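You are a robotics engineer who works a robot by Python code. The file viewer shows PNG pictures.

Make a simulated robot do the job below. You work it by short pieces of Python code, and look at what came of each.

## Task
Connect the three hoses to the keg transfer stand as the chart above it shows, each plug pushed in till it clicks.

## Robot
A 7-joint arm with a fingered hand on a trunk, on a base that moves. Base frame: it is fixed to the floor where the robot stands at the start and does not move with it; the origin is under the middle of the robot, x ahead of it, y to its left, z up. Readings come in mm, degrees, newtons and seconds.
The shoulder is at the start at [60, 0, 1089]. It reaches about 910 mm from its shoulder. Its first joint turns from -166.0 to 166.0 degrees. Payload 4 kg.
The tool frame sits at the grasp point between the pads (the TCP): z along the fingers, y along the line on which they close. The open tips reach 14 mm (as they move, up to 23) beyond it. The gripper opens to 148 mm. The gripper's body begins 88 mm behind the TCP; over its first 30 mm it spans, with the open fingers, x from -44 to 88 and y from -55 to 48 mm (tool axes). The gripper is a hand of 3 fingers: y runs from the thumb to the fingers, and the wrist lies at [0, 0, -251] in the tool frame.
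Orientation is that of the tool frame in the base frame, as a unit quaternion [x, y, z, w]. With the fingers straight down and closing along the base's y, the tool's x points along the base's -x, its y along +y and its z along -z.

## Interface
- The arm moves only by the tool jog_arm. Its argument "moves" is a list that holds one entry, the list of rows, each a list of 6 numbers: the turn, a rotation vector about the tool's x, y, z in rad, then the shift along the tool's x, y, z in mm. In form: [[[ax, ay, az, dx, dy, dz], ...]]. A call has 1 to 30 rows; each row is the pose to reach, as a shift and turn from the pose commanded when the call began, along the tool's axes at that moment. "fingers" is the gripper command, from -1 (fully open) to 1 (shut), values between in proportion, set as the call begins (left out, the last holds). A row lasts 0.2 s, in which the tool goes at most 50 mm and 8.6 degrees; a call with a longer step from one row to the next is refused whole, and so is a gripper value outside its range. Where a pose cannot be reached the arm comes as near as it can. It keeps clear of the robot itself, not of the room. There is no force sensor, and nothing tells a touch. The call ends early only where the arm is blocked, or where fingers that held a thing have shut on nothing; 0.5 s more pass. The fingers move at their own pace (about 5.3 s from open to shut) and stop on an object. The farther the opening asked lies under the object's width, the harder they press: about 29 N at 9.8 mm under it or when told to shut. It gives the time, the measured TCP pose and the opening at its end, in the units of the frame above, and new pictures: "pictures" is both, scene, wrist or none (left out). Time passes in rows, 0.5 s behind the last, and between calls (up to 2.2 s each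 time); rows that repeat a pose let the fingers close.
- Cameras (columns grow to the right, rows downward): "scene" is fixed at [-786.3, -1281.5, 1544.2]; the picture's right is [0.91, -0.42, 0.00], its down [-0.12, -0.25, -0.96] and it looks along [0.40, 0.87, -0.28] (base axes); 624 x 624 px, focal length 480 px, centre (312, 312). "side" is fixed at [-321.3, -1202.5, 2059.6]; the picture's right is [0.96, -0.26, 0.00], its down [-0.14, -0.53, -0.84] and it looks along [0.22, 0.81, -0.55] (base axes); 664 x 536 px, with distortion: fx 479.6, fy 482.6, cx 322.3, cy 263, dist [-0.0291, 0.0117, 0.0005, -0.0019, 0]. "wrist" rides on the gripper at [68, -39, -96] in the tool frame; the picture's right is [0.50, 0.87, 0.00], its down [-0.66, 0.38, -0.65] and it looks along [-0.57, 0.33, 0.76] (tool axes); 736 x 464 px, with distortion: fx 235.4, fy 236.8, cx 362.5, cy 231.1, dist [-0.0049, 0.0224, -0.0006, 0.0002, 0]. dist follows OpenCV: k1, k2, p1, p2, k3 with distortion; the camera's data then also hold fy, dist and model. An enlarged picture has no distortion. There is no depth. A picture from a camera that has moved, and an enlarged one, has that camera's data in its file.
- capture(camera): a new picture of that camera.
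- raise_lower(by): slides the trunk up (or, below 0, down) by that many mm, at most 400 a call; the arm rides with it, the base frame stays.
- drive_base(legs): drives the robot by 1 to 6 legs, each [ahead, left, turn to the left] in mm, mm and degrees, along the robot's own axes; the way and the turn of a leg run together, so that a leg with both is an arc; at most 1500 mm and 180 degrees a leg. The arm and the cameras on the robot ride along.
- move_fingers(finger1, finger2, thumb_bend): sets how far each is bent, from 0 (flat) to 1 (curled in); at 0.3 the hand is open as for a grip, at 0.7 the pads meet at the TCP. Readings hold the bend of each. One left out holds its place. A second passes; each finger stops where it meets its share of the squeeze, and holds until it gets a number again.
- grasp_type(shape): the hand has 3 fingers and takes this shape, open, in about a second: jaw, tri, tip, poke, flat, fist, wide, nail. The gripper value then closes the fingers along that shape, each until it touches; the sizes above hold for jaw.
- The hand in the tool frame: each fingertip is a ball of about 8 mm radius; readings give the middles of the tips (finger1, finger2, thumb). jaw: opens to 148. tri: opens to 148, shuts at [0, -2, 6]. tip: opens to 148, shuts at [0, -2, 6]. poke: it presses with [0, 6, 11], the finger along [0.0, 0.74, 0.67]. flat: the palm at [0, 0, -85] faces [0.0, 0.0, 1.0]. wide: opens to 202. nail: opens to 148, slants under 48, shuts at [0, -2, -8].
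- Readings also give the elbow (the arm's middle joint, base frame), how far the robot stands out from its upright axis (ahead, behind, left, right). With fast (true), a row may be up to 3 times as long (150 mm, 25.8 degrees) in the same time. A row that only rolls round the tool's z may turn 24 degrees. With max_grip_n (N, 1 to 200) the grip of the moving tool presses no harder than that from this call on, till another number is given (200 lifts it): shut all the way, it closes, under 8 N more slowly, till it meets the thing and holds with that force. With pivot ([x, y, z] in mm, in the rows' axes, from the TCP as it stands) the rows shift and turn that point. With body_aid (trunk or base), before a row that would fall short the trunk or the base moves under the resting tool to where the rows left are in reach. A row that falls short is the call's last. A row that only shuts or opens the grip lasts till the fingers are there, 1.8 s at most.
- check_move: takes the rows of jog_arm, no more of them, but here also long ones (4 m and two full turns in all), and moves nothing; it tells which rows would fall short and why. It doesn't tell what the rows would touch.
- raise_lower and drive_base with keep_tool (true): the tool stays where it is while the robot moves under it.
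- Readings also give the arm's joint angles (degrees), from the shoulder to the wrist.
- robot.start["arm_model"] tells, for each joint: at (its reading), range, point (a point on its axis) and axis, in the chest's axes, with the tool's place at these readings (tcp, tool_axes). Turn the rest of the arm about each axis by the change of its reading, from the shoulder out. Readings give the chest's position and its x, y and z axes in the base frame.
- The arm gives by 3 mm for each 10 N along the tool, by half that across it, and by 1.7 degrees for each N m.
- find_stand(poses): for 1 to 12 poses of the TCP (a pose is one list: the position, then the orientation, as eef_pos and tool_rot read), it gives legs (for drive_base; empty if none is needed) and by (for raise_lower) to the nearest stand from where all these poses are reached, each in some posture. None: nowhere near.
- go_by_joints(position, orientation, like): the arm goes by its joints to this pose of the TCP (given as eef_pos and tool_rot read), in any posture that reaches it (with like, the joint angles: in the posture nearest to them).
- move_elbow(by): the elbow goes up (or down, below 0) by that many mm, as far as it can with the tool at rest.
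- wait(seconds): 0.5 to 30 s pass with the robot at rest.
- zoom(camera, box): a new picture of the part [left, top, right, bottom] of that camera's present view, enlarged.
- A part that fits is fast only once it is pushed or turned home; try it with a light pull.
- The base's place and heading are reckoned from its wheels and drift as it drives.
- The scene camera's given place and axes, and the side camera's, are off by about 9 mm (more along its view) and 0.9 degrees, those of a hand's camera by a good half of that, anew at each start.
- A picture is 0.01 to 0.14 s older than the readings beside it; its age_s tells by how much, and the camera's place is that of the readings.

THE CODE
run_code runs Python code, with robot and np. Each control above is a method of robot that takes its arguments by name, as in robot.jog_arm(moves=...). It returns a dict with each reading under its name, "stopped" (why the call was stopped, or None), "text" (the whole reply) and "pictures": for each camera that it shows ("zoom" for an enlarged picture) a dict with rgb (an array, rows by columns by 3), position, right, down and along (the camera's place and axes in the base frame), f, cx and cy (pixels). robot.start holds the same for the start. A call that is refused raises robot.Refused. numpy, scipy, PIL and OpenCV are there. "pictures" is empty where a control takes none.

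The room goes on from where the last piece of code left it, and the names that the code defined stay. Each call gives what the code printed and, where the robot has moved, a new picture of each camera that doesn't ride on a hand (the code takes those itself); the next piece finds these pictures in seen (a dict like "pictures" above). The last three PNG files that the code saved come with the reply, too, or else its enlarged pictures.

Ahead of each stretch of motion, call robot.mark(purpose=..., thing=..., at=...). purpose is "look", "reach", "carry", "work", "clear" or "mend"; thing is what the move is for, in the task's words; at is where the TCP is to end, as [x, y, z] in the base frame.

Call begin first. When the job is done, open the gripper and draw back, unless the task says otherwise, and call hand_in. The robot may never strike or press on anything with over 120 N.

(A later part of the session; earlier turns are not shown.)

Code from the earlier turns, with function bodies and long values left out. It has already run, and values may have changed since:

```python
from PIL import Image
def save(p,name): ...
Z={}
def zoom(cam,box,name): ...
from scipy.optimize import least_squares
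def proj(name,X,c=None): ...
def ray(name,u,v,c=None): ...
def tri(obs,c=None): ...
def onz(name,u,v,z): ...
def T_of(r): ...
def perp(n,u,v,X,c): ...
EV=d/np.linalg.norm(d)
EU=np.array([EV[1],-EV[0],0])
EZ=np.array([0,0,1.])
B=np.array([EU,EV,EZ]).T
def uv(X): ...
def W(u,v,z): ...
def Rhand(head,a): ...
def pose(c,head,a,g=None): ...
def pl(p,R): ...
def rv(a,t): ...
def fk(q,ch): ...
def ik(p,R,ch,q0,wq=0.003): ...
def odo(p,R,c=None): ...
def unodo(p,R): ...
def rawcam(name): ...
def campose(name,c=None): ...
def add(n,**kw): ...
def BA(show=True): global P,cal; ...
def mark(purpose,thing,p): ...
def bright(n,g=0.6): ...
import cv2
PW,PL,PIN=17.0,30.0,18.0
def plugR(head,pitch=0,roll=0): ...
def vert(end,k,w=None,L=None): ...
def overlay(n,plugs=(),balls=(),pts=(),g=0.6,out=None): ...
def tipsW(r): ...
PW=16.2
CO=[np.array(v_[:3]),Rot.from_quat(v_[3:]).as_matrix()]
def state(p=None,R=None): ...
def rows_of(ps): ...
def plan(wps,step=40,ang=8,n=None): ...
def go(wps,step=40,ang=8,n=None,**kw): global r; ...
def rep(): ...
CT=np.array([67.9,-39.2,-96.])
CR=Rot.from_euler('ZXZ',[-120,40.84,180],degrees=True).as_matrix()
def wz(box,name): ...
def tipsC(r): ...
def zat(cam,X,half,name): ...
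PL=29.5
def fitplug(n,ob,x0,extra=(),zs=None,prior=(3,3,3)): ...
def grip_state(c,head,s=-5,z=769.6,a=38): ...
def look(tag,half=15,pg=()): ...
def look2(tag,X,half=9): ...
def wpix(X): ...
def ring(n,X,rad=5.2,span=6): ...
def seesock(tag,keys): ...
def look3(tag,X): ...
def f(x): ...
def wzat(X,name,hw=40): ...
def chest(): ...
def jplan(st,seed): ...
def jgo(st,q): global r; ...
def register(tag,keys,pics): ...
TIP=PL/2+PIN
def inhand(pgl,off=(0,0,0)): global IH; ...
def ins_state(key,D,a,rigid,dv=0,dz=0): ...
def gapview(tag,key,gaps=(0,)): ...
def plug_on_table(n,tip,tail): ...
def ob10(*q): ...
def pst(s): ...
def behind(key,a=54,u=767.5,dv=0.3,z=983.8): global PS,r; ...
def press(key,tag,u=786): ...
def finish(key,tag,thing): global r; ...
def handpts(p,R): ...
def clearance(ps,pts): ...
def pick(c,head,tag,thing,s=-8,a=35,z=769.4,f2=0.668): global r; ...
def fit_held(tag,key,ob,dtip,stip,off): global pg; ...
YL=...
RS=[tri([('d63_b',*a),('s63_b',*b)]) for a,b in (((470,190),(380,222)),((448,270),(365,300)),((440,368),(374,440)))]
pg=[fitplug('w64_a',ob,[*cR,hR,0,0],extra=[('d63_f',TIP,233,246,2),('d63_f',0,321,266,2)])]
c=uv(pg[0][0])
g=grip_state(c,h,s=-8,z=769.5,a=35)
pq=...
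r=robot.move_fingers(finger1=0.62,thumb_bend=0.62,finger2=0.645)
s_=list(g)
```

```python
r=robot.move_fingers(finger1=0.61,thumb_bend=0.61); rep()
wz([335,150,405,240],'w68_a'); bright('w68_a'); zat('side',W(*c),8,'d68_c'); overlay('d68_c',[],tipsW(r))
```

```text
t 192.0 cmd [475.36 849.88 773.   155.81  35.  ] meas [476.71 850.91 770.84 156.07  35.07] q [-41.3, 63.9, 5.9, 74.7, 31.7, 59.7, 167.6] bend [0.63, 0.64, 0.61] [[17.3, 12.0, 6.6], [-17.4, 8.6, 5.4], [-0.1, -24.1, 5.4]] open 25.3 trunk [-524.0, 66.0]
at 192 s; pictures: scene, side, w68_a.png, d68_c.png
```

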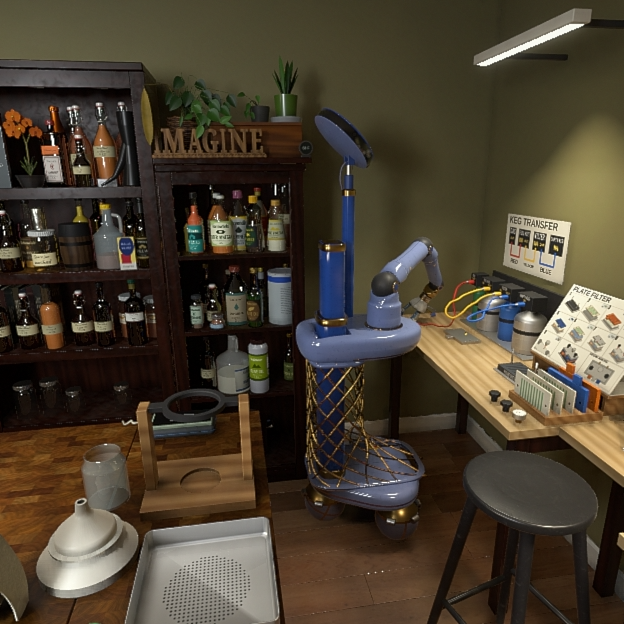

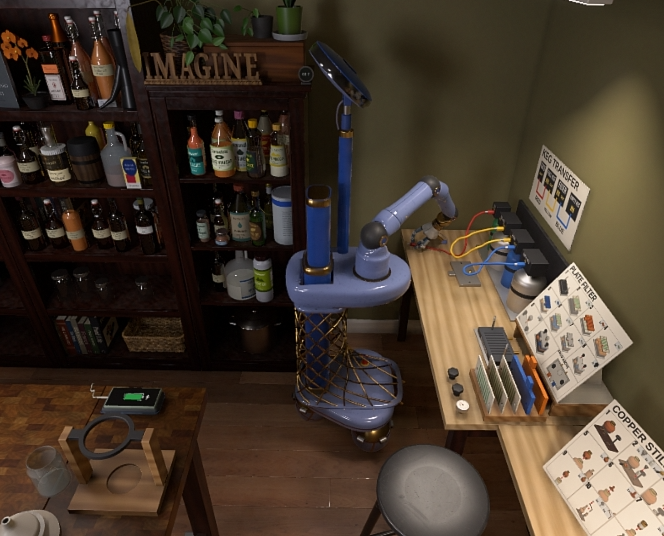

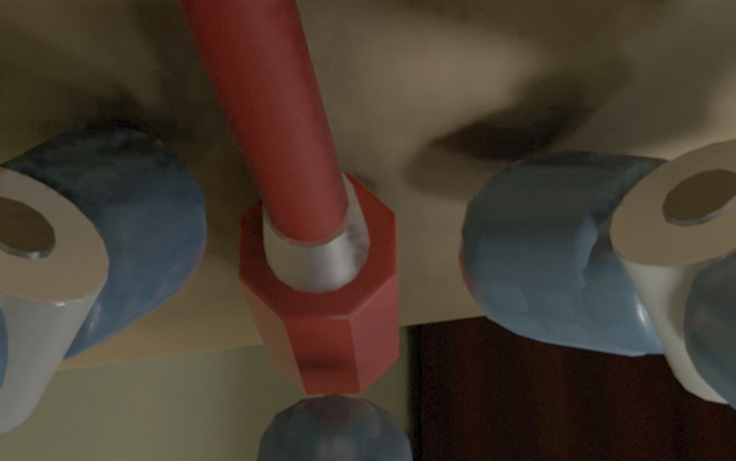

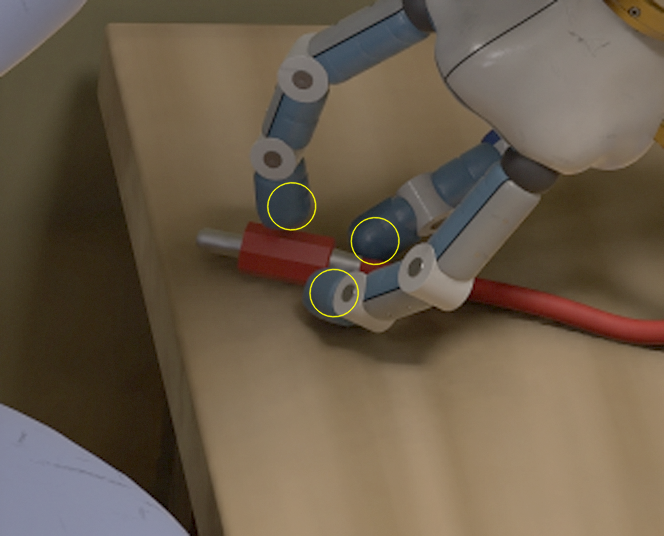

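```python
Z['w68_a']['position']=CO[0]+CO[1]@CT+W(0.7,0.5,-1.6); print(uv(Z['w68_a']['read'][0]-CO[0]-CO[1]@CT))
pg=[fitplug('w68_a',ob10((285,318),(352,317),(239,277),(397,271),(241,217),(396,213),(305,393),(361,393),(268,356),(399,355)),[457,860,769,160,0,0],extra=[('d68_c',TIP,196,238,2),('d68_c',0,287,255,2)])]
c=uv(pg[0][0]); d=uv(pg[0][1][:,0]); h=np.degrees(np.arctan2(d[1],d[0]))%360; print([(t-pg[0][0])@pg[0][1] for t in tipsW(r)])
assert np.linalg.norm(c-[457,860,769])<5 and abs(h-160)<6
g=grip_state(c-[0.7,0.5,0],h,s=-7,z=770.8,a=35); mark('mend','second red hose plug',pst(g))
m=list(g); m[2]=773; m[0]+=3; m[1]-=1
go([m,g],step=7)
r=robot.move_fingers(finger1=0.7,thumb_bend=0.7,finger2=0.668); rep()
wz([335,150,405,240],'w69_a'); overlay('w69_a',[],tipsC(r)); zat('side',W(*c),8,'d69_c'); overlay('d69_c',pg,tipsW(r))
```

```text
[-1.61 -0.04 -0.53]
plug [457.38 860.46 767.24 159.22  -0.    -0.56] tip [426.76 872.08 767.24] rms 0.61
[array([-19.73,  21.02,   3.27]), array([ 1.63, -0.62, 20.36]), array([-25.06, -18.7 ,   2.21])]
t 193.1 cmd [463.23 857.47 770.8  159.22  35.  ] meas [463.17 857.03 771.86 159.4   34.77] q [-42.9, 64.6, 6.0, 73.4, 30.6, 60.8, 167.1] bend [0.61, 0.64, 0.61] [[20.7, 11.3, 5.6], [-17.4, 8.6, 5.4], [0.2, -24.5, 4.9]] open 27.2 trunk [-524.0, 66.0]
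t 194.4 cmd [463.23 857.47 770.8  159.22  35.  ] meas [463.19 857.13 770.25 159.47  34.98] q [-42.9, 64.7, 6.1, 73.2, 30.6, 61.0, 167.3] bend [0.64, 0.66, 0.68] [[13.0, 12.6, 10.3], [-13.6, 6.2, 6.1], [0.2, -13.3, 6.7]] open 13.1 trunk [-524.0, 66.0]
at 195 s; pictures: scene, side, w69_a.png, d69_c.png
```

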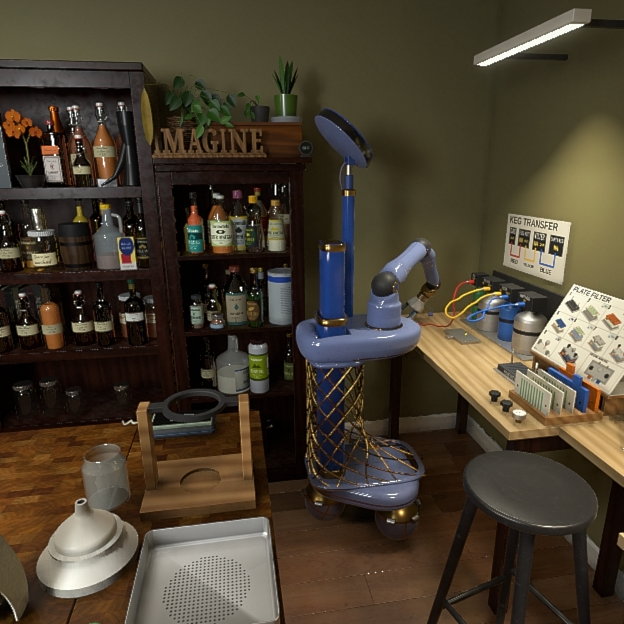

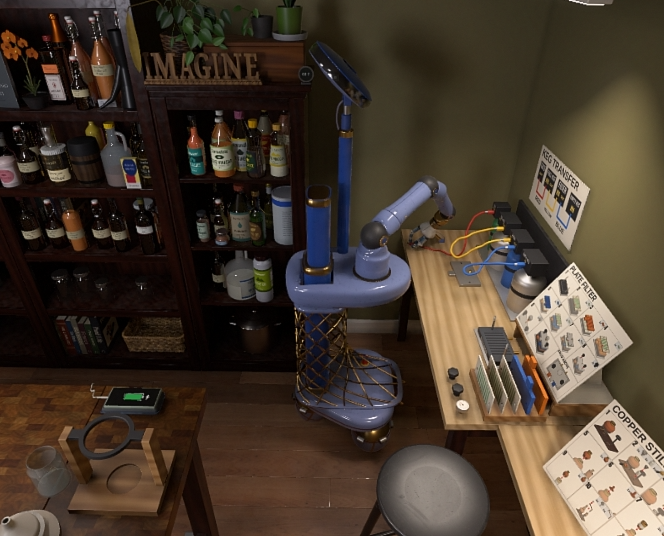

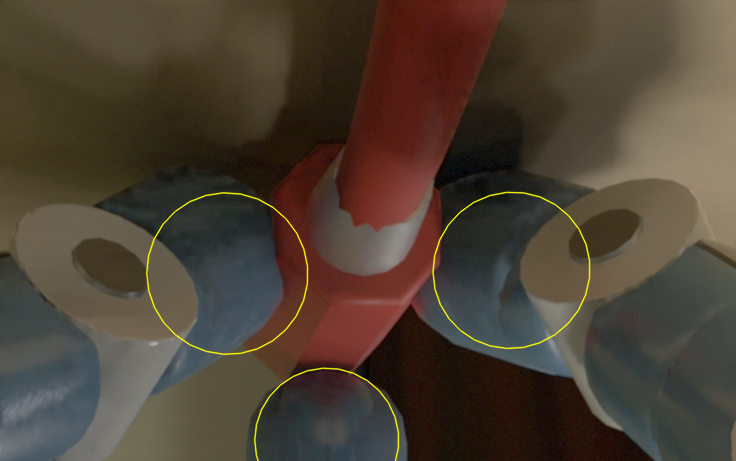

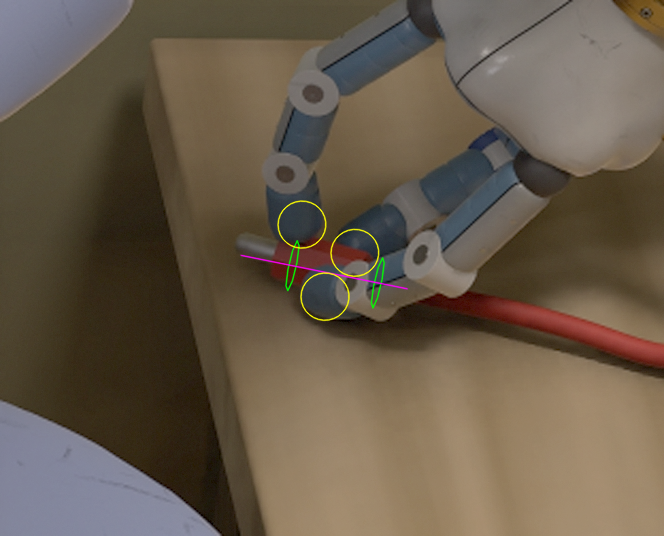

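```python
print(state())
```

```text
[463.23 857.47 770.8  159.22  35.  ]
at 195 s; pictures: none, as the robot has not moved
```

```python
KEY='fk_in'
wps=[[468,853,800,160,34],[520,790,915,215,24],[610,745,1020,300,27],[690,722,1020,348,31],[758,717.8,990,362,33]]
ps,sts=plan(wps,40,8.4)
print(len(ps)); print(np.round(sts))
c=robot.check_move(moves=[rows_of(ps[:30] if len(ps)<=30 else ps[::-2][::-1])]); print(c['text'])
print('YL',clearance(ps,YL)); print('RS',clearance(ps,RS))
print(np.round([uv(x) for x in RS]))
print(np.round([uv(x) for x in YL]))
a=robot.capture(camera='side')['pictures']['side']; save(a,'d70.png')
a=robot.capture(camera='scene')['pictures']['scene']; save(a,'s70.png')
a=robot.capture(camera='wrist')['pictures']['wrist']; save(a,'w70.png')
```

```text
34
[[ 465.  856.  783.  159.   35.]
 [ 469.  852.  803.  160.   34.]
 [ 474.  846.  822.  163.   33.]
 [ 480.  838.  839.  168.   31.]
 [ 486.  830.  854.  174.   30.]
 [ 492.  822.  867.  181.   28.]
 [ 498.  813.  879.  189.   27.]
 [ 505.  805.  891.  197.   25.]
 [ 511.  798.  901.  205.   24.]
 [ 518.  792.  911.  213.   24.]
 [ 524.  787.  922.  219.   24.]
 [ 531.  783.  933.  226.   24.]
 [ 537.  778.  944.  232.   24.]
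 [ 543.  775.  955.  239.   24.]
 [ 550.  771.  966.  245.   25.]
 [ 556.  768.  976.  252.   25.]
 [ 563.  764.  986.  259.   25.]
 [ 569.  761.  995.  265.   25.]
 [ 576.  758. 1003.  272.   26.]
 [ 584.  755. 1009.  278.   26.]
 [ 591.  752. 1015.  285.   26.]
 [ 599.  749. 1018.  291.   27.]
 [ 607.  746. 1020.  298.   27.]
 [ 616.  743. 1020.  305.   27.]
 [ 624.  739. 1020.  311.   28.]
 [ 633.  736. 1020.  318.   28.]
 [ 643.  732. 1020.  325.   29.]
 [ 653.  729. 1020.  331.   29.]
 [ 666.  726. 1020.  338.   30.]
 [ 680.  723. 1020.  344.   31.]
 [ 698.  721. 1019.  350.   31.]
 [ 725.  719. 1007.  356.   32.]
 [ 748.  718.  995.  360.   33.]
 [ 758.  718.  990.  362.   33.]]
would fall short: row 15 (row 15: joint 6 at its end (1 is at the shoulder); short by 24.0 mm and 288.0 degrees; another posture of the arm reaches the last pose; with body_aid the robot looks for a place from which the rows are in reach)
fingertips at the last pose, as now bent (base frame): [[938.0, 480.0, 989.0], [949.0, 461.0, 1003.0], [926.0, 454.0, 992.0]]
YL [128. 138. 141. 140. 141. 140. 137. 131. 127. 122. 120. 118. 116. 112. 109. 106. 105. 105. 105. 105. 105. 104. 103. 101.  99.  98.  98. 100. 103.
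 108. 115. 119. 117. 111.]
RS [ 83.  89. 100. 105. 104. 100. 101. 105. 112. 118. 116. 112. 108. 105. 104. 103. 103. 101.  96.  92.  87.  82.  76.  69.  63.  58.  52.  48.  44.
  41.  41.  41.  45.  44.]
[[692. 743. 962.]
 [676. 717. 913.]
 [701. 750. 806.]]
[[580. 612. 893.]
 [614. 601. 865.]
 [621. 659. 926.]
 [665. 573. 921.]
 [602. 653. 906.]]
at 195 s; pictures: scene, side, d70.png, s70.png, w70.png
```

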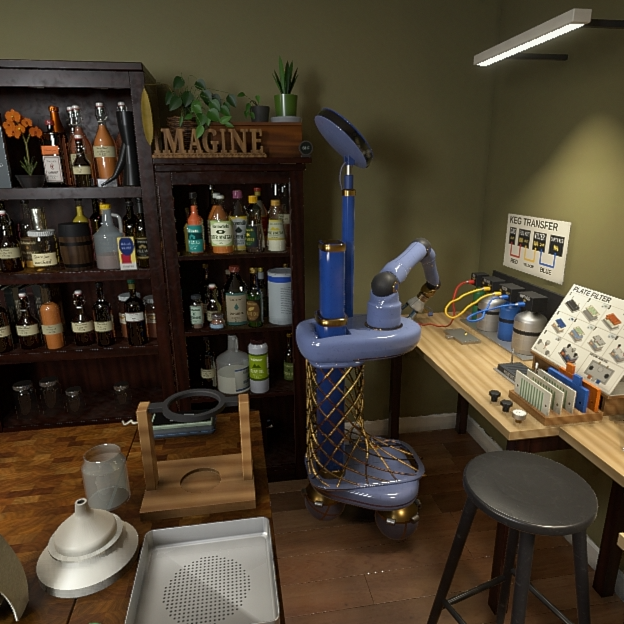

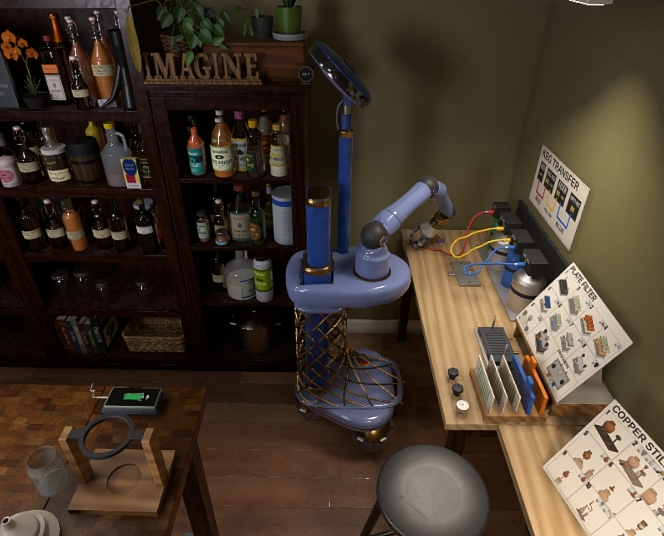

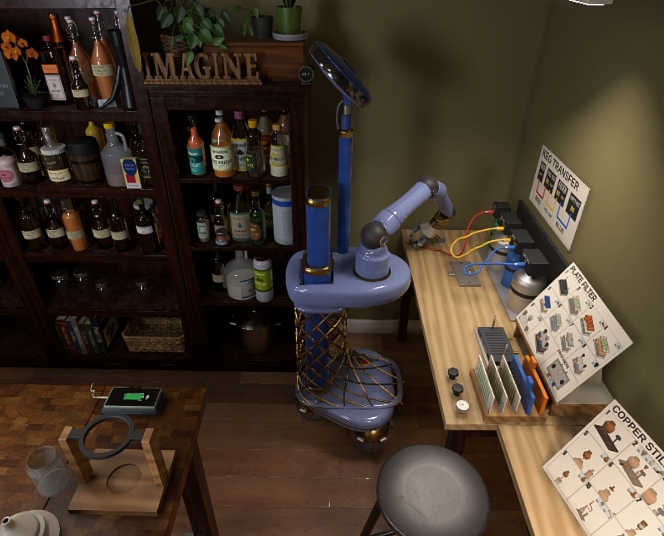

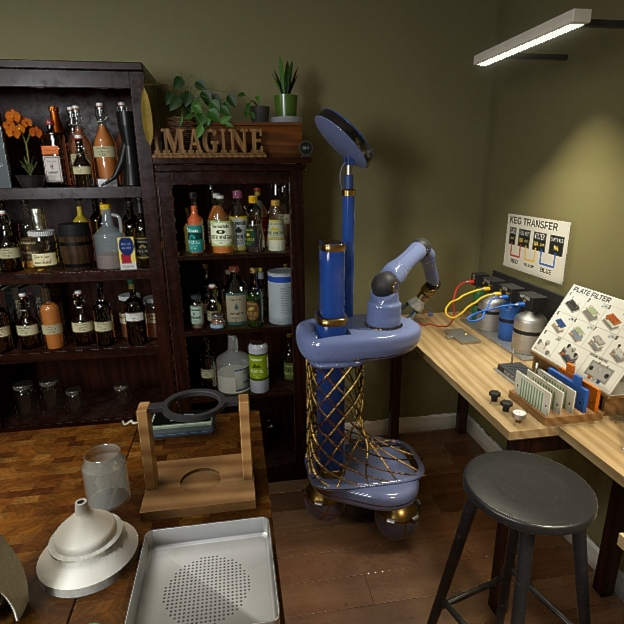

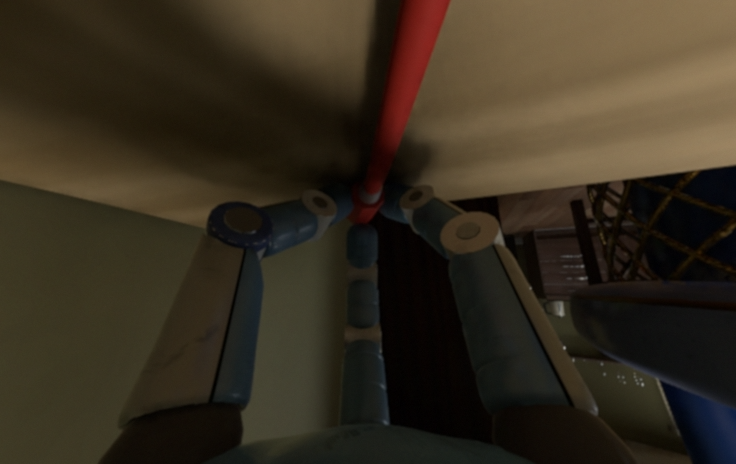

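```python
def unwrap(rows):
    out=[]; prev=np.zeros(3)
    for x in rows:
        v=np.array(x[:3]); n=np.linalg.norm(v)
        if n>1e-6:
            alt=v*(1-2*np.pi/n)
            if np.linalg.norm(alt-prev)<np.linalg.norm(v-prev): v=alt
        prev=v; out.append([float(a) for a in v]+list(x[3:]))
    return out
c=robot.check_move(moves=[unwrap(rows_of(ps[::-2][::-1]))]); print(c['text'])
zoom('side',[400,180,540,293],'d70_z'); bright('d70_z',.7)
zoom('scene',[400,250,520,370],'s70_z'); bright('s70_z',.7)
```

```text
every row is in reach
fingertips at the last pose, as now bent (base frame): [[938.0, 480.0, 989.0], [949.0, 461.0, 1003.0], [926.0, 454.0, 992.0]]
at 195 s; pictures: scene, side, d70_z.png, s70_z.png
```

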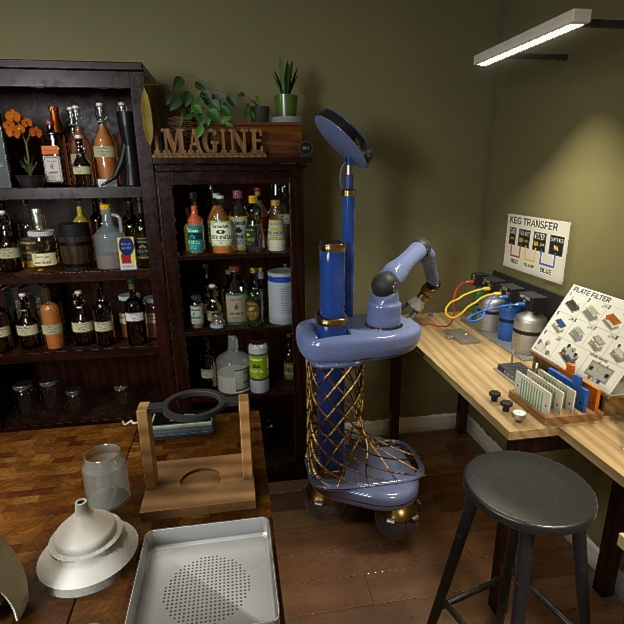

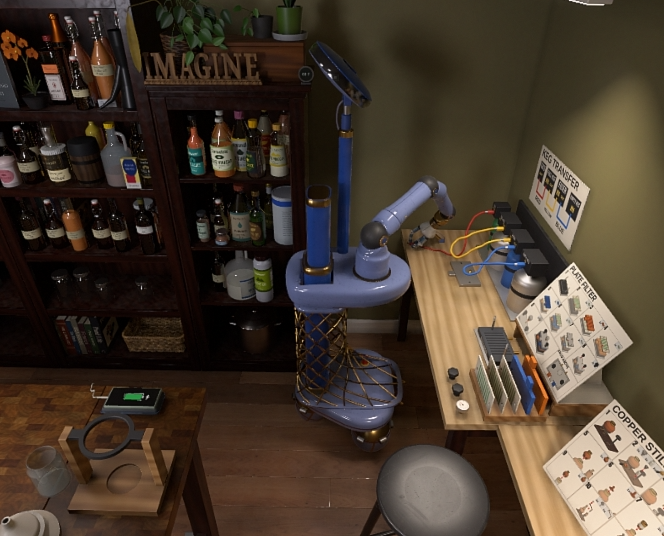

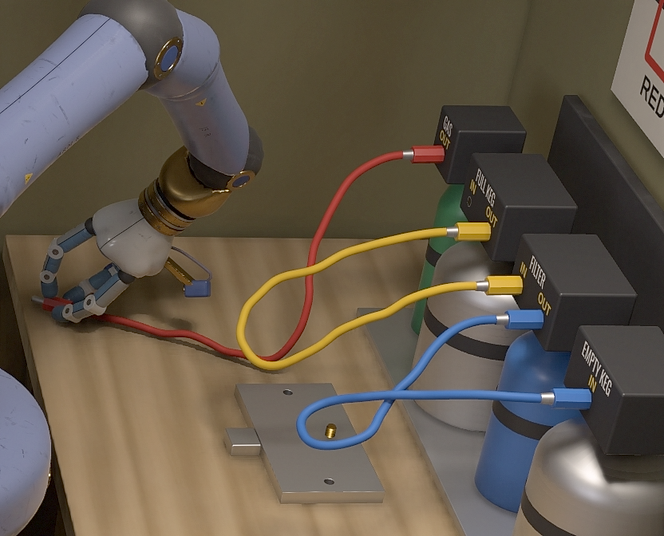

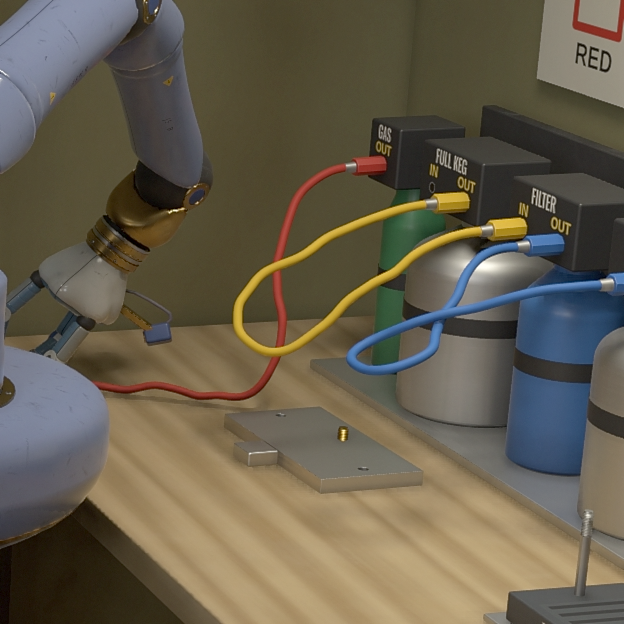

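```python
wps=[[469,852,802,162,34],[520,790,915,215,24],[610,745,1018,300,27],[660,728,1020,335,30]]
ps,sts=plan(wps,40,8.4); print(len(ps))
mark('carry','second red hose plug',pst([758,717.8,990,362,33]))
go(wps,step=40,ang=8.4,pictures='wrist')
save(r['pictures']['wrist'],'w71.png')
zoom('side',[400,160,540,273],'d71_z'); bright('d71_z',.7)
zoom('scene',[400,240,520,360],'s71_z'); bright('s71_z',.7)
```

```text
27
t 200.3 cmd [ 660.  728. 1020.  -25.   30.] meas [ 659.87  729.33 1018.85  -24.9    30.05] q [-37.3, 32.4, 15.2, 84.4, -42.6, 62.5, 34.5] bend [0.65, 0.66, 0.64] [[11.4, 10.0, 9.7], [-13.6, 8.7, 4.8], [-0.4, -14.3, 4.0]] open 13.1 trunk [-524.0, 66.0]
at 200 s; pictures: scene, side, w71.png, d71_z.png, s71_z.png
```

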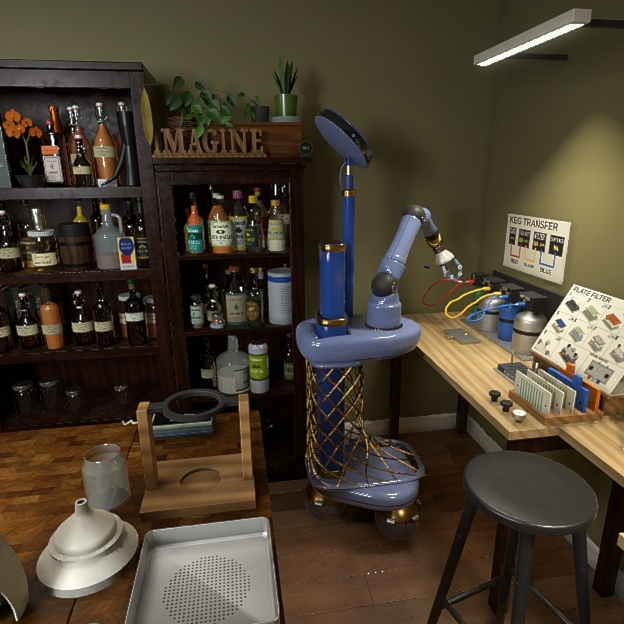

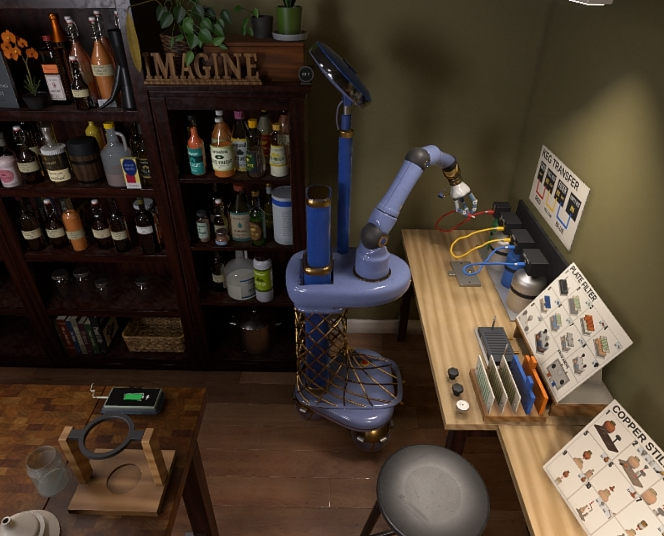

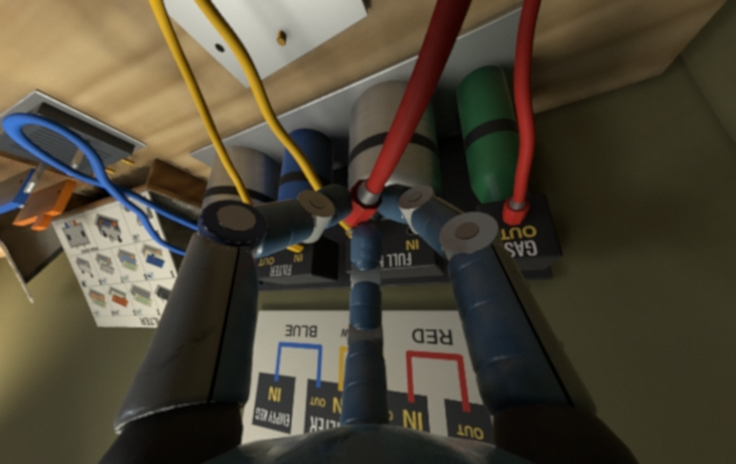

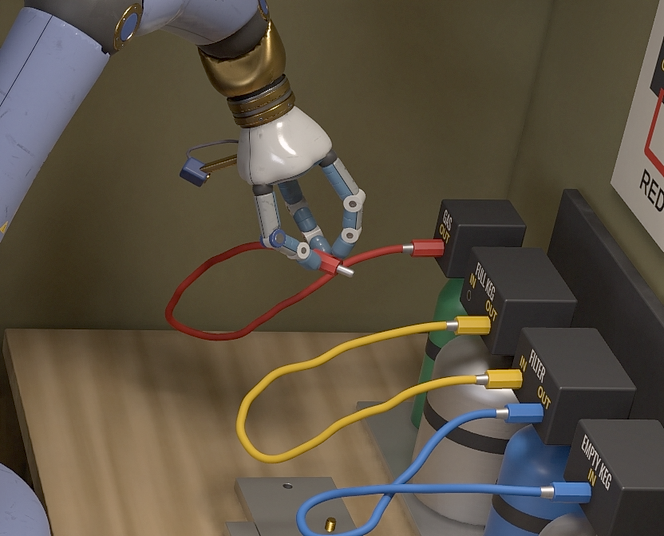

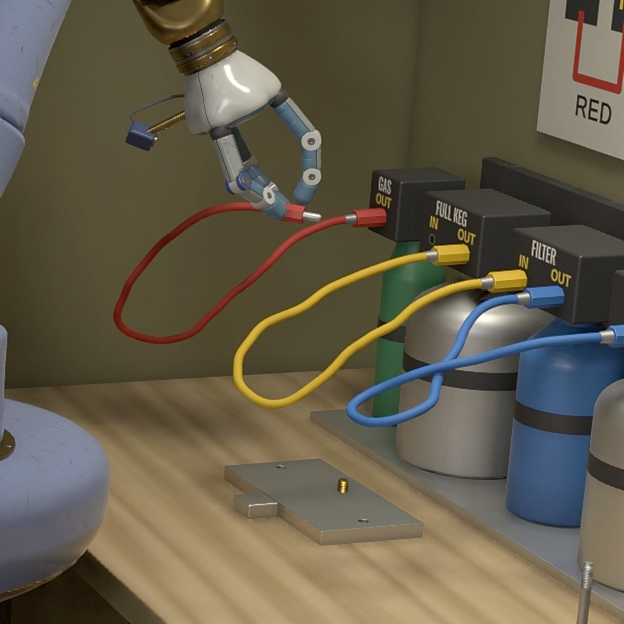

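```python
go([[712,720,1010,354,32],[757,718.5,990,365,33]],step=30,ang=7)
look3(72,P[KEY]-EU*16)
wz([335,160,395,235],'w72_e'); bright('w72_e',.6); bright('d72_c'); bright('s72_c')
print(Z['w72_d']['rgb'].shape,Z['w72_e']['rgb'].shape)
```

```text
t 201.8 cmd [757.  718.5 990.    5.   33. ] meas [756.4  720.22 988.91   4.93  32.83] q [-23.1, 36.6, 19.5, 85.1, -46.9, 39.4, 3.0] bend [0.65, 0.66, 0.64] [[11.4, 10.0, 9.7], [-13.6, 8.7, 4.8], [-0.4, -14.3, 4.0]] open 13.1 trunk [-524.0, 66.0]
(461, 736, 3) (461, 736, 3)
at 202 s; pictures: scene, side, w72_e.png, d72_c.png, s72_c.png
```

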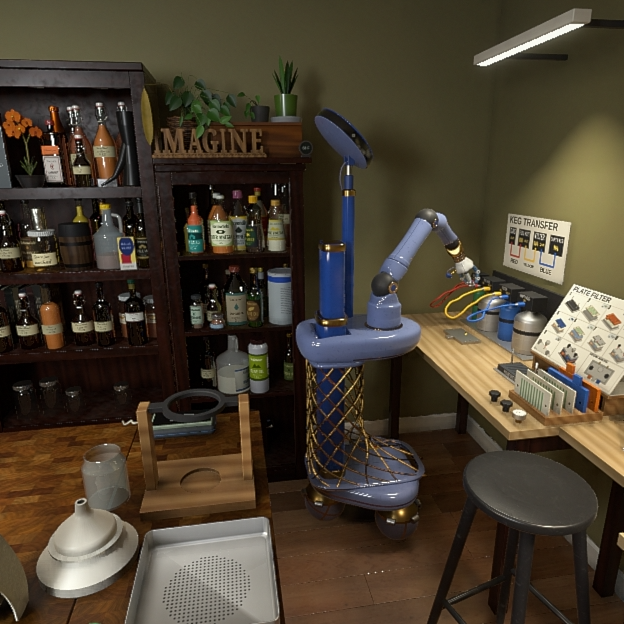

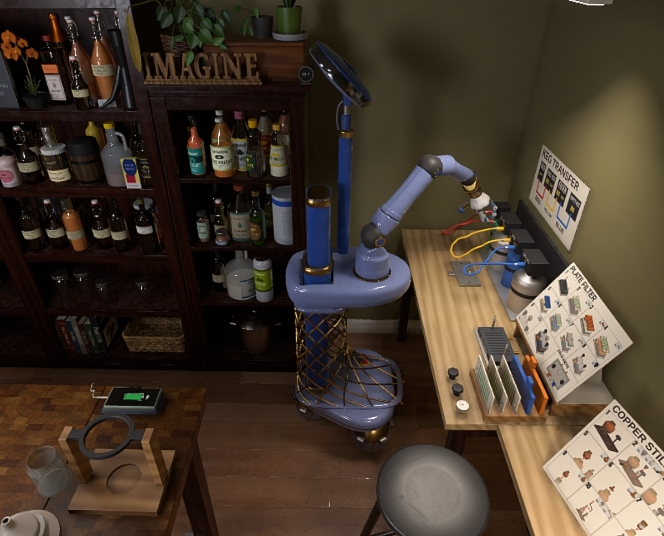

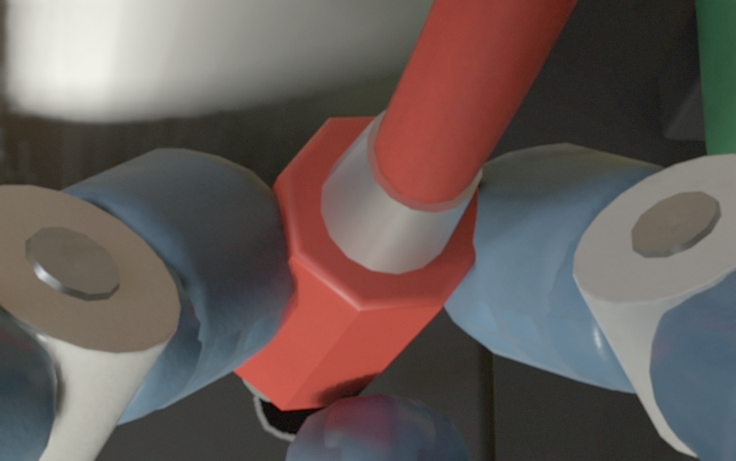

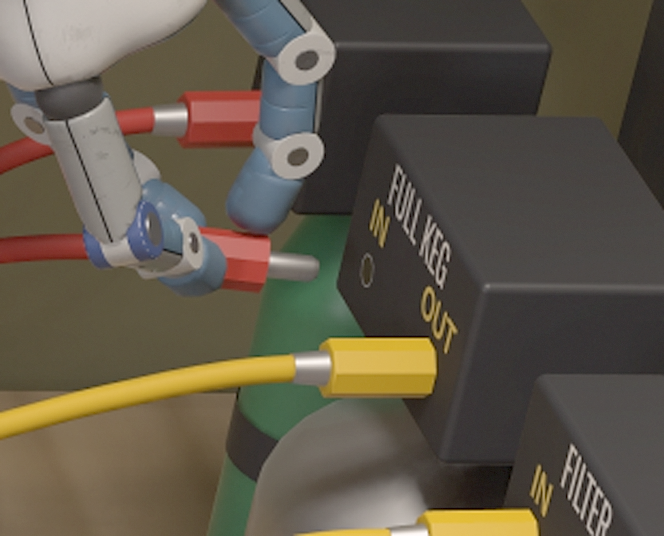

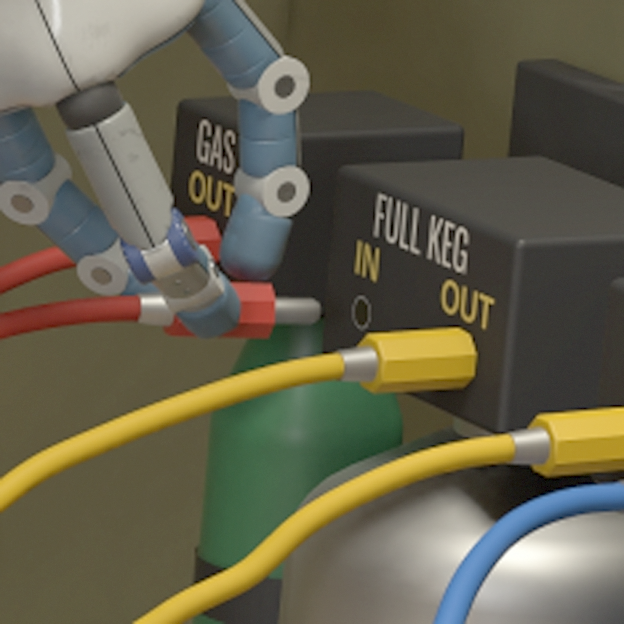

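```python
bright('w72_d',.7)
im=(255*(Z['w72_d']['rgb']/255.)**.7).astype('uint8')
im2=cv2.resize(im[:,170:550],None,fx=2,fy=2,interpolation=cv2.INTER_CUBIC); Image.fromarray(im2).save('w72_x.png')
```

```text
at 202 s; pictures: w72_d.png, w72_x.png
```

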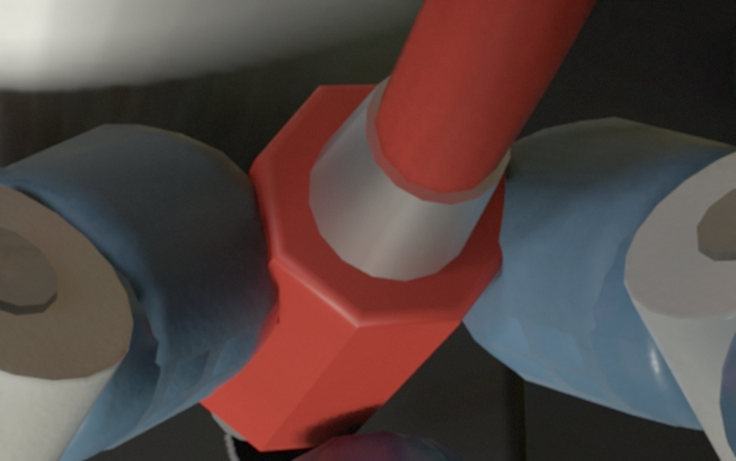

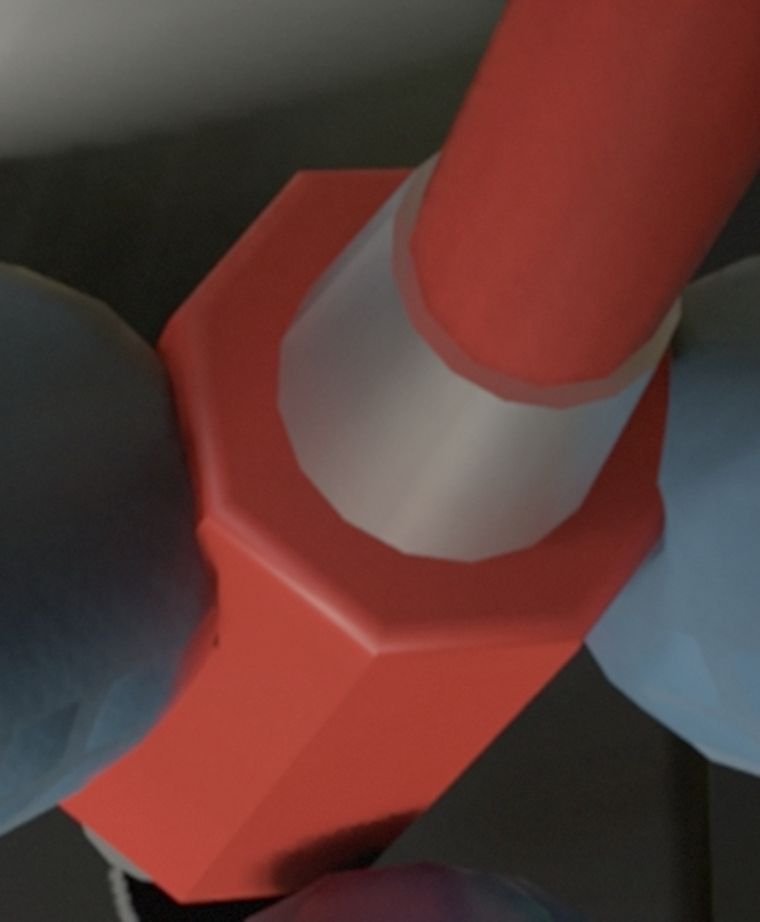

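```python
ob=[(-1,2,357,327),(-1,1,461,320),(-1,3,270,262),(-1,0,504,262),(-1,4,250,172),(-1,5,319,85),(1,2,262,451),(1,3,199,401)]
off=np.zeros(3)
fit_held(72,KEY,ob,(319,267),(321,309),off)
overlay('w72_e',pg,pts=[P[KEY]]+[P[KEY]+5.2*(np.cos(t)*EV+np.sin(t)*EZ) for t in np.arange(0,6.28,.52)])
```

```text
plug [766.73 717.2  988.48 352.04  -1.41  -9.62] tip [799.15 712.67 987.67] rms 2.56
pinch on plug [-6.73  0.    2.56] phi 33.455950606394296
[array([ 0.58, -0.23]), array([-0.13, -0.39])]
at 202 s; pictures: d72_c.png, s72_c.png, w72_e.png
```

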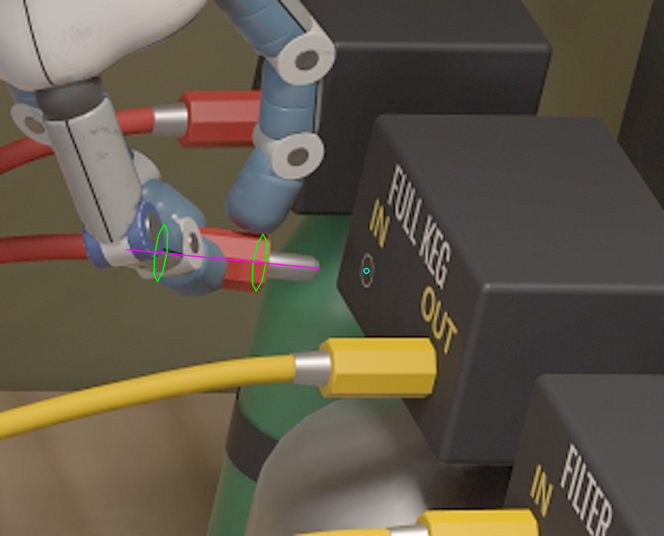

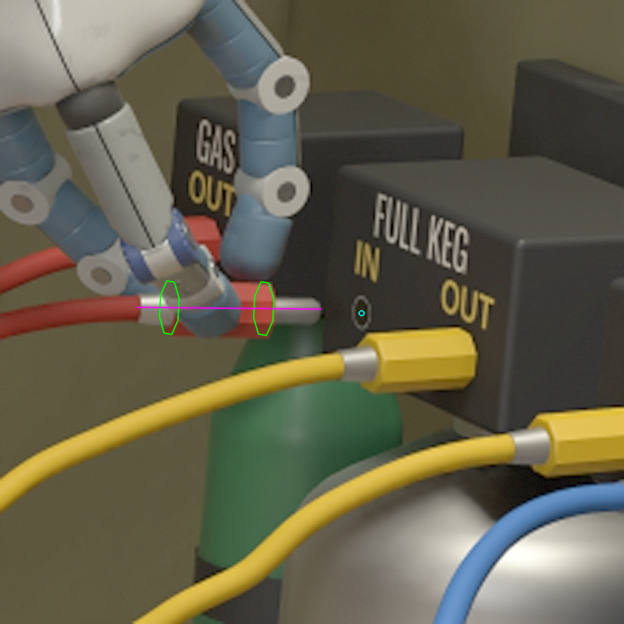

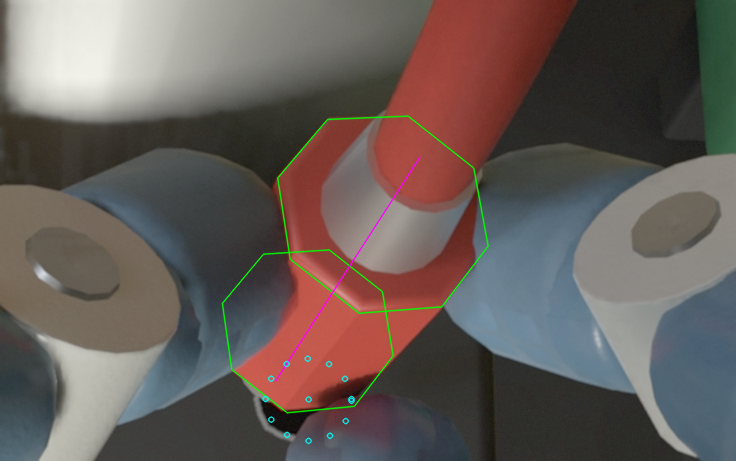

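```python
wz([335,214,371,237],'w72_r'); overlay('w72_r',(),pts=[P[KEY]]+[P[KEY]+5.2*(np.cos(t)*EV+np.sin(t)*EZ) for t in np.arange(0,6.28,.52)])
a=robot.capture(camera='wrist')['pictures']['wrist']; Z['w72']=a; a['position']=CO[0]+CO[1]@CT; a['R']=CO[1]@CR
for k in ('fk_out','gas'):
    c=proj('w72',P[k]-EU*14); print(k,c)
    wz([int(c[0]-36),int(c[1]-23),int(c[0]+36),int(c[1]+23)],'w72_'+k)
    overlay('w72_'+k,[(P[k]-EU*PL/2,plugR(0,0,0))],pts=[P[k]])
print(PL,PW,PIN,TIP)
```

```text
fk_out [267.14 216.24]
gas [494.02 223.4 ]
29.5 16.2 18.0 32.75
at 202 s; pictures: w72_r.png, w72_fk_out.png, w72_gas.png
```

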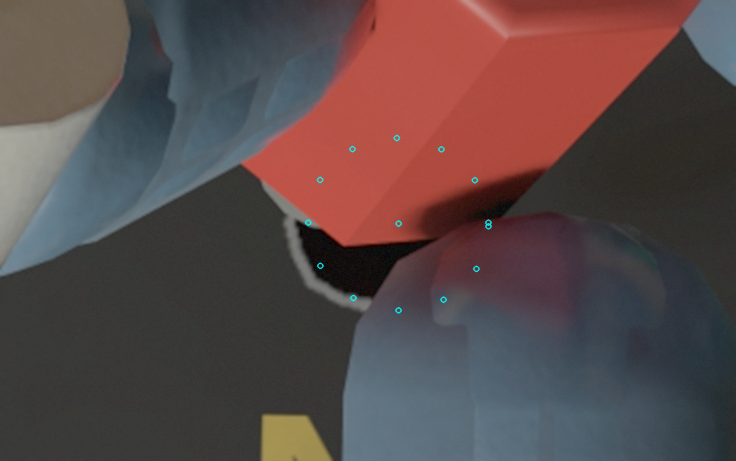

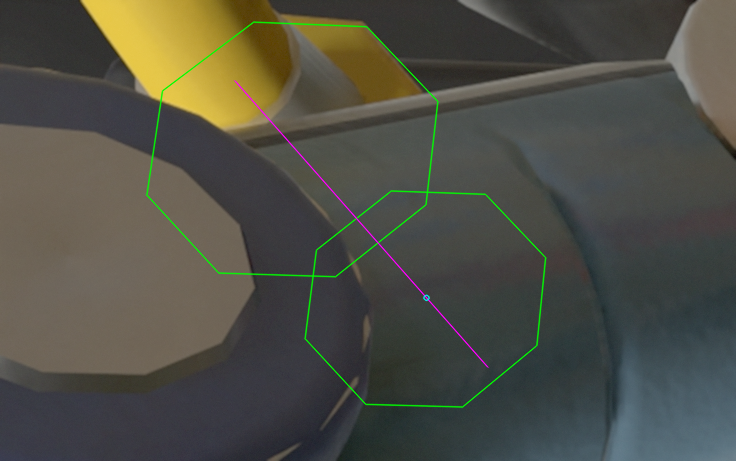

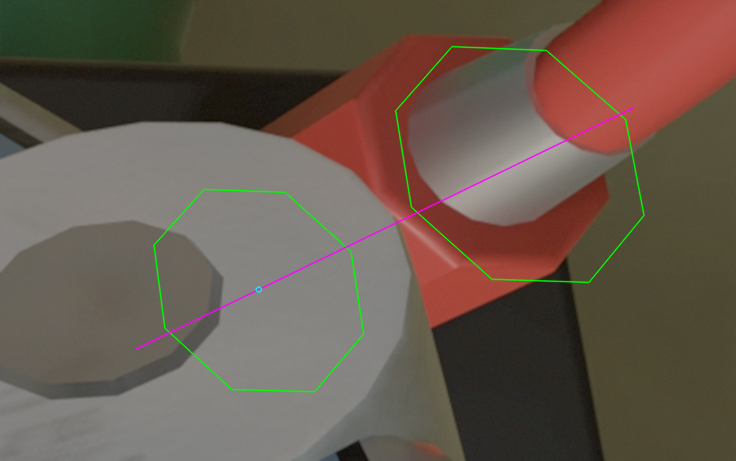

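```python
rp=np.array([(291,222),(296,255),(312,282),(335,297),(365,305)])
tt=np.linspace(0,2*np.pi,200); RC=np.outer(np.cos(tt),EV)+np.outer(np.sin(tt),EZ)
og=[('w72_gas','gas',5,409,35),('w72_gas','gas',4,357,99),('w72_gas','gas',2,457,268),('w72_gas','gas',1,555,272),('w72_gas','gas',0,609,199),('w72_fk_out','fk_out',6,362,21)]
def f(x):
    q=proj('w72_r',P[KEY]-B@x+5.2*RC)
    a=[np.min(np.linalg.norm(q-p_,axis=1))/17/0.2 for p_ in rp]
    b=[(proj(n,P[k]-EU*PL/2+plugR(0,0,0)@vert(-1,c)-B@x)-[u,v])/14/0.7 for n,k,c,u,v in og]
    return np.concatenate([a]+b+[x/1.5])
s=least_squares(f,[-1,1,0],diff_step=0.03); off=s.x; print(off,s.fun.round(1))
for n in ('w72_d','w72_e','w72_r'): Z[n]['position']=CO[0]+CO[1]@CT+B@off
ob=[(-1,2,357,327),(-1,1,461,320),(-1,3,270,262),(-1,4,250,172),(-1,5,319,85),(1,2,262,451),(1,3,199,401)]
fit_held(72,KEY,ob,(319,267),(321,309),off)
c_,R_=pg[0]
overlay('w72_r',pg,pts=[P[KEY]]+[P[KEY]+5.2*(np.cos(t)*EV+np.sin(t)*EZ) for t in np.arange(0,6.28,.52)]+[c_+R_@[TIP-3,3.8*np.cos(t),3.8*np.sin(t)] for t in np.arange(0,6.28,.3)])
```

```text
[-1.57  1.15  0.7 ] [ 1.1  0.2  1.   0.7  0.4  1.   1.   0.5  0.9 -0.   0.7 -0.2  0.6 -0.1  1.3 -0.6  0.5 -1.   0.8  0.5]
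plug [767.02 718.32 988.37 351.51  -1.34 -10.42] tip [799.4  713.49 987.61] rms 1.45
pinch on plug [-8.61  0.    3.28] phi 33.30063426779297
[array([ 0.58, -0.23]), array([-0.13, -0.39])]
at 202 s; pictures: d72_c.png, s72_c.png, w72_r.png
```

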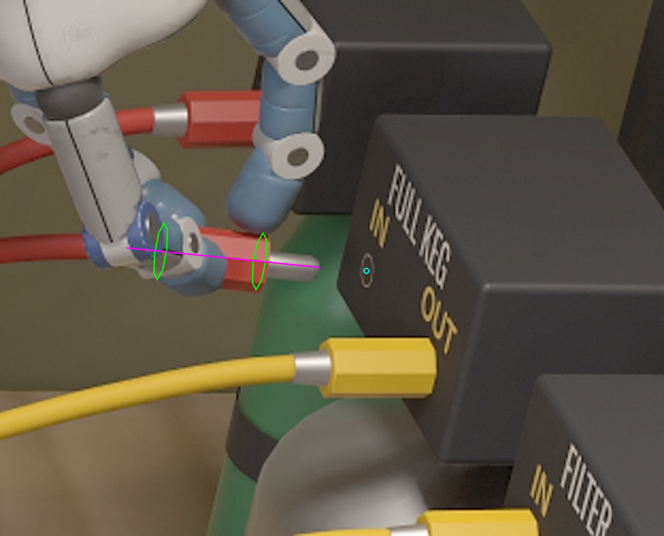

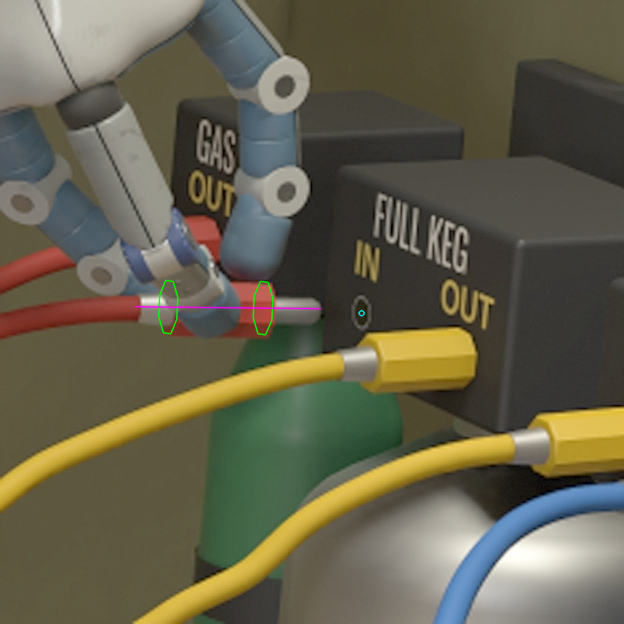

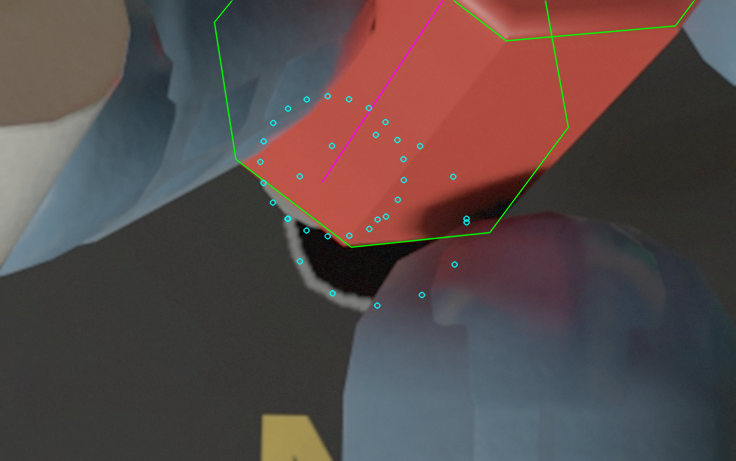

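```python
OFF=np.r_[off,0,0]; COR=dict(dv=0,dz=0)
S=[ins_state(KEY,-5,34.5,True,**COR)-OFF, ins_state(KEY,5.5,34.5,True,**COR)-OFF]+[ins_state(KEY,D,a,False,**COR)-OFF for D,a in ((8.5,41),(11.5,49),(18,50))]
print(np.round(S,1))
YP=[P['fk_out']-EU*d for d in (5,15,30,45,60)]
pp=[pose(s[:3],s[3],s[4]) for s in S]; print(clearance(pp,YP))
for p_,R_ in pp:
    c,rad=handpts(p_,R_); print(np.round(max(uv(a)[0]+b for a,b in zip(c,rad)),1))
```

```text
[[767.4 715.7 985.8 373.5  34.5]
 [777.9 715.7 985.8 373.5  34.5]
 [781.1 715.6 985.5 374.5  41. ]
 [784.3 715.5 985.1 375.5  49. ]
 [790.9 715.5 985.1 375.7  50. ]]
[26. 25. 21. 16. 15.]
801.6
812.1
814.2
816.0
822.3
at 202 s; pictures: none, as the robot has not moved
```

```python
mark('work','second red hose plug into FULL KEG IN',pst(S[-1]))
go([ins_state(KEY,-7,34.5,True,**COR)-OFF, ins_state(KEY,-2,34.5,True,**COR)-OFF],step=4,ang=3)
look3(73,P[KEY]-EU*16)
wz([335,190,405,240],'w73_e'); Z['w73_e']['position']=CO[0]+CO[1]@CT+B@off
p_,R_=odo(*CO); p_=p_+B@off; pg=[(p_+R_@IH['c'],R_@IH['R'])]
overlay('w73_e',pg,pts=[P[KEY]]+[P[KEY]+5.2*(np.cos(t)*EV+np.sin(t)*EZ) for t in np.arange(0,6.28,.52)])
overlay('d73_c',pg,pts=[P[KEY]]); overlay('s73_c',pg,pts=[P[KEY]])
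```

```text
t 203.3 cmd [770.41 715.74 985.81  13.48  34.5 ] meas [770.67 715.1  984.29  13.29  34.37] q [-18.7, 37.0, 21.9, 86.7, -47.5, 33.2, -5.8] bend [0.65, 0.66, 0.64] [[11.4, 10.0, 9.7], [-13.6, 8.7, 4.8], [-0.4, -14.3, 4.0]] open 13.1 trunk [-524.0, 66.0]
at 203 s; pictures: scene, side, w73_e.png, d73_c.png, s73_c.png
```

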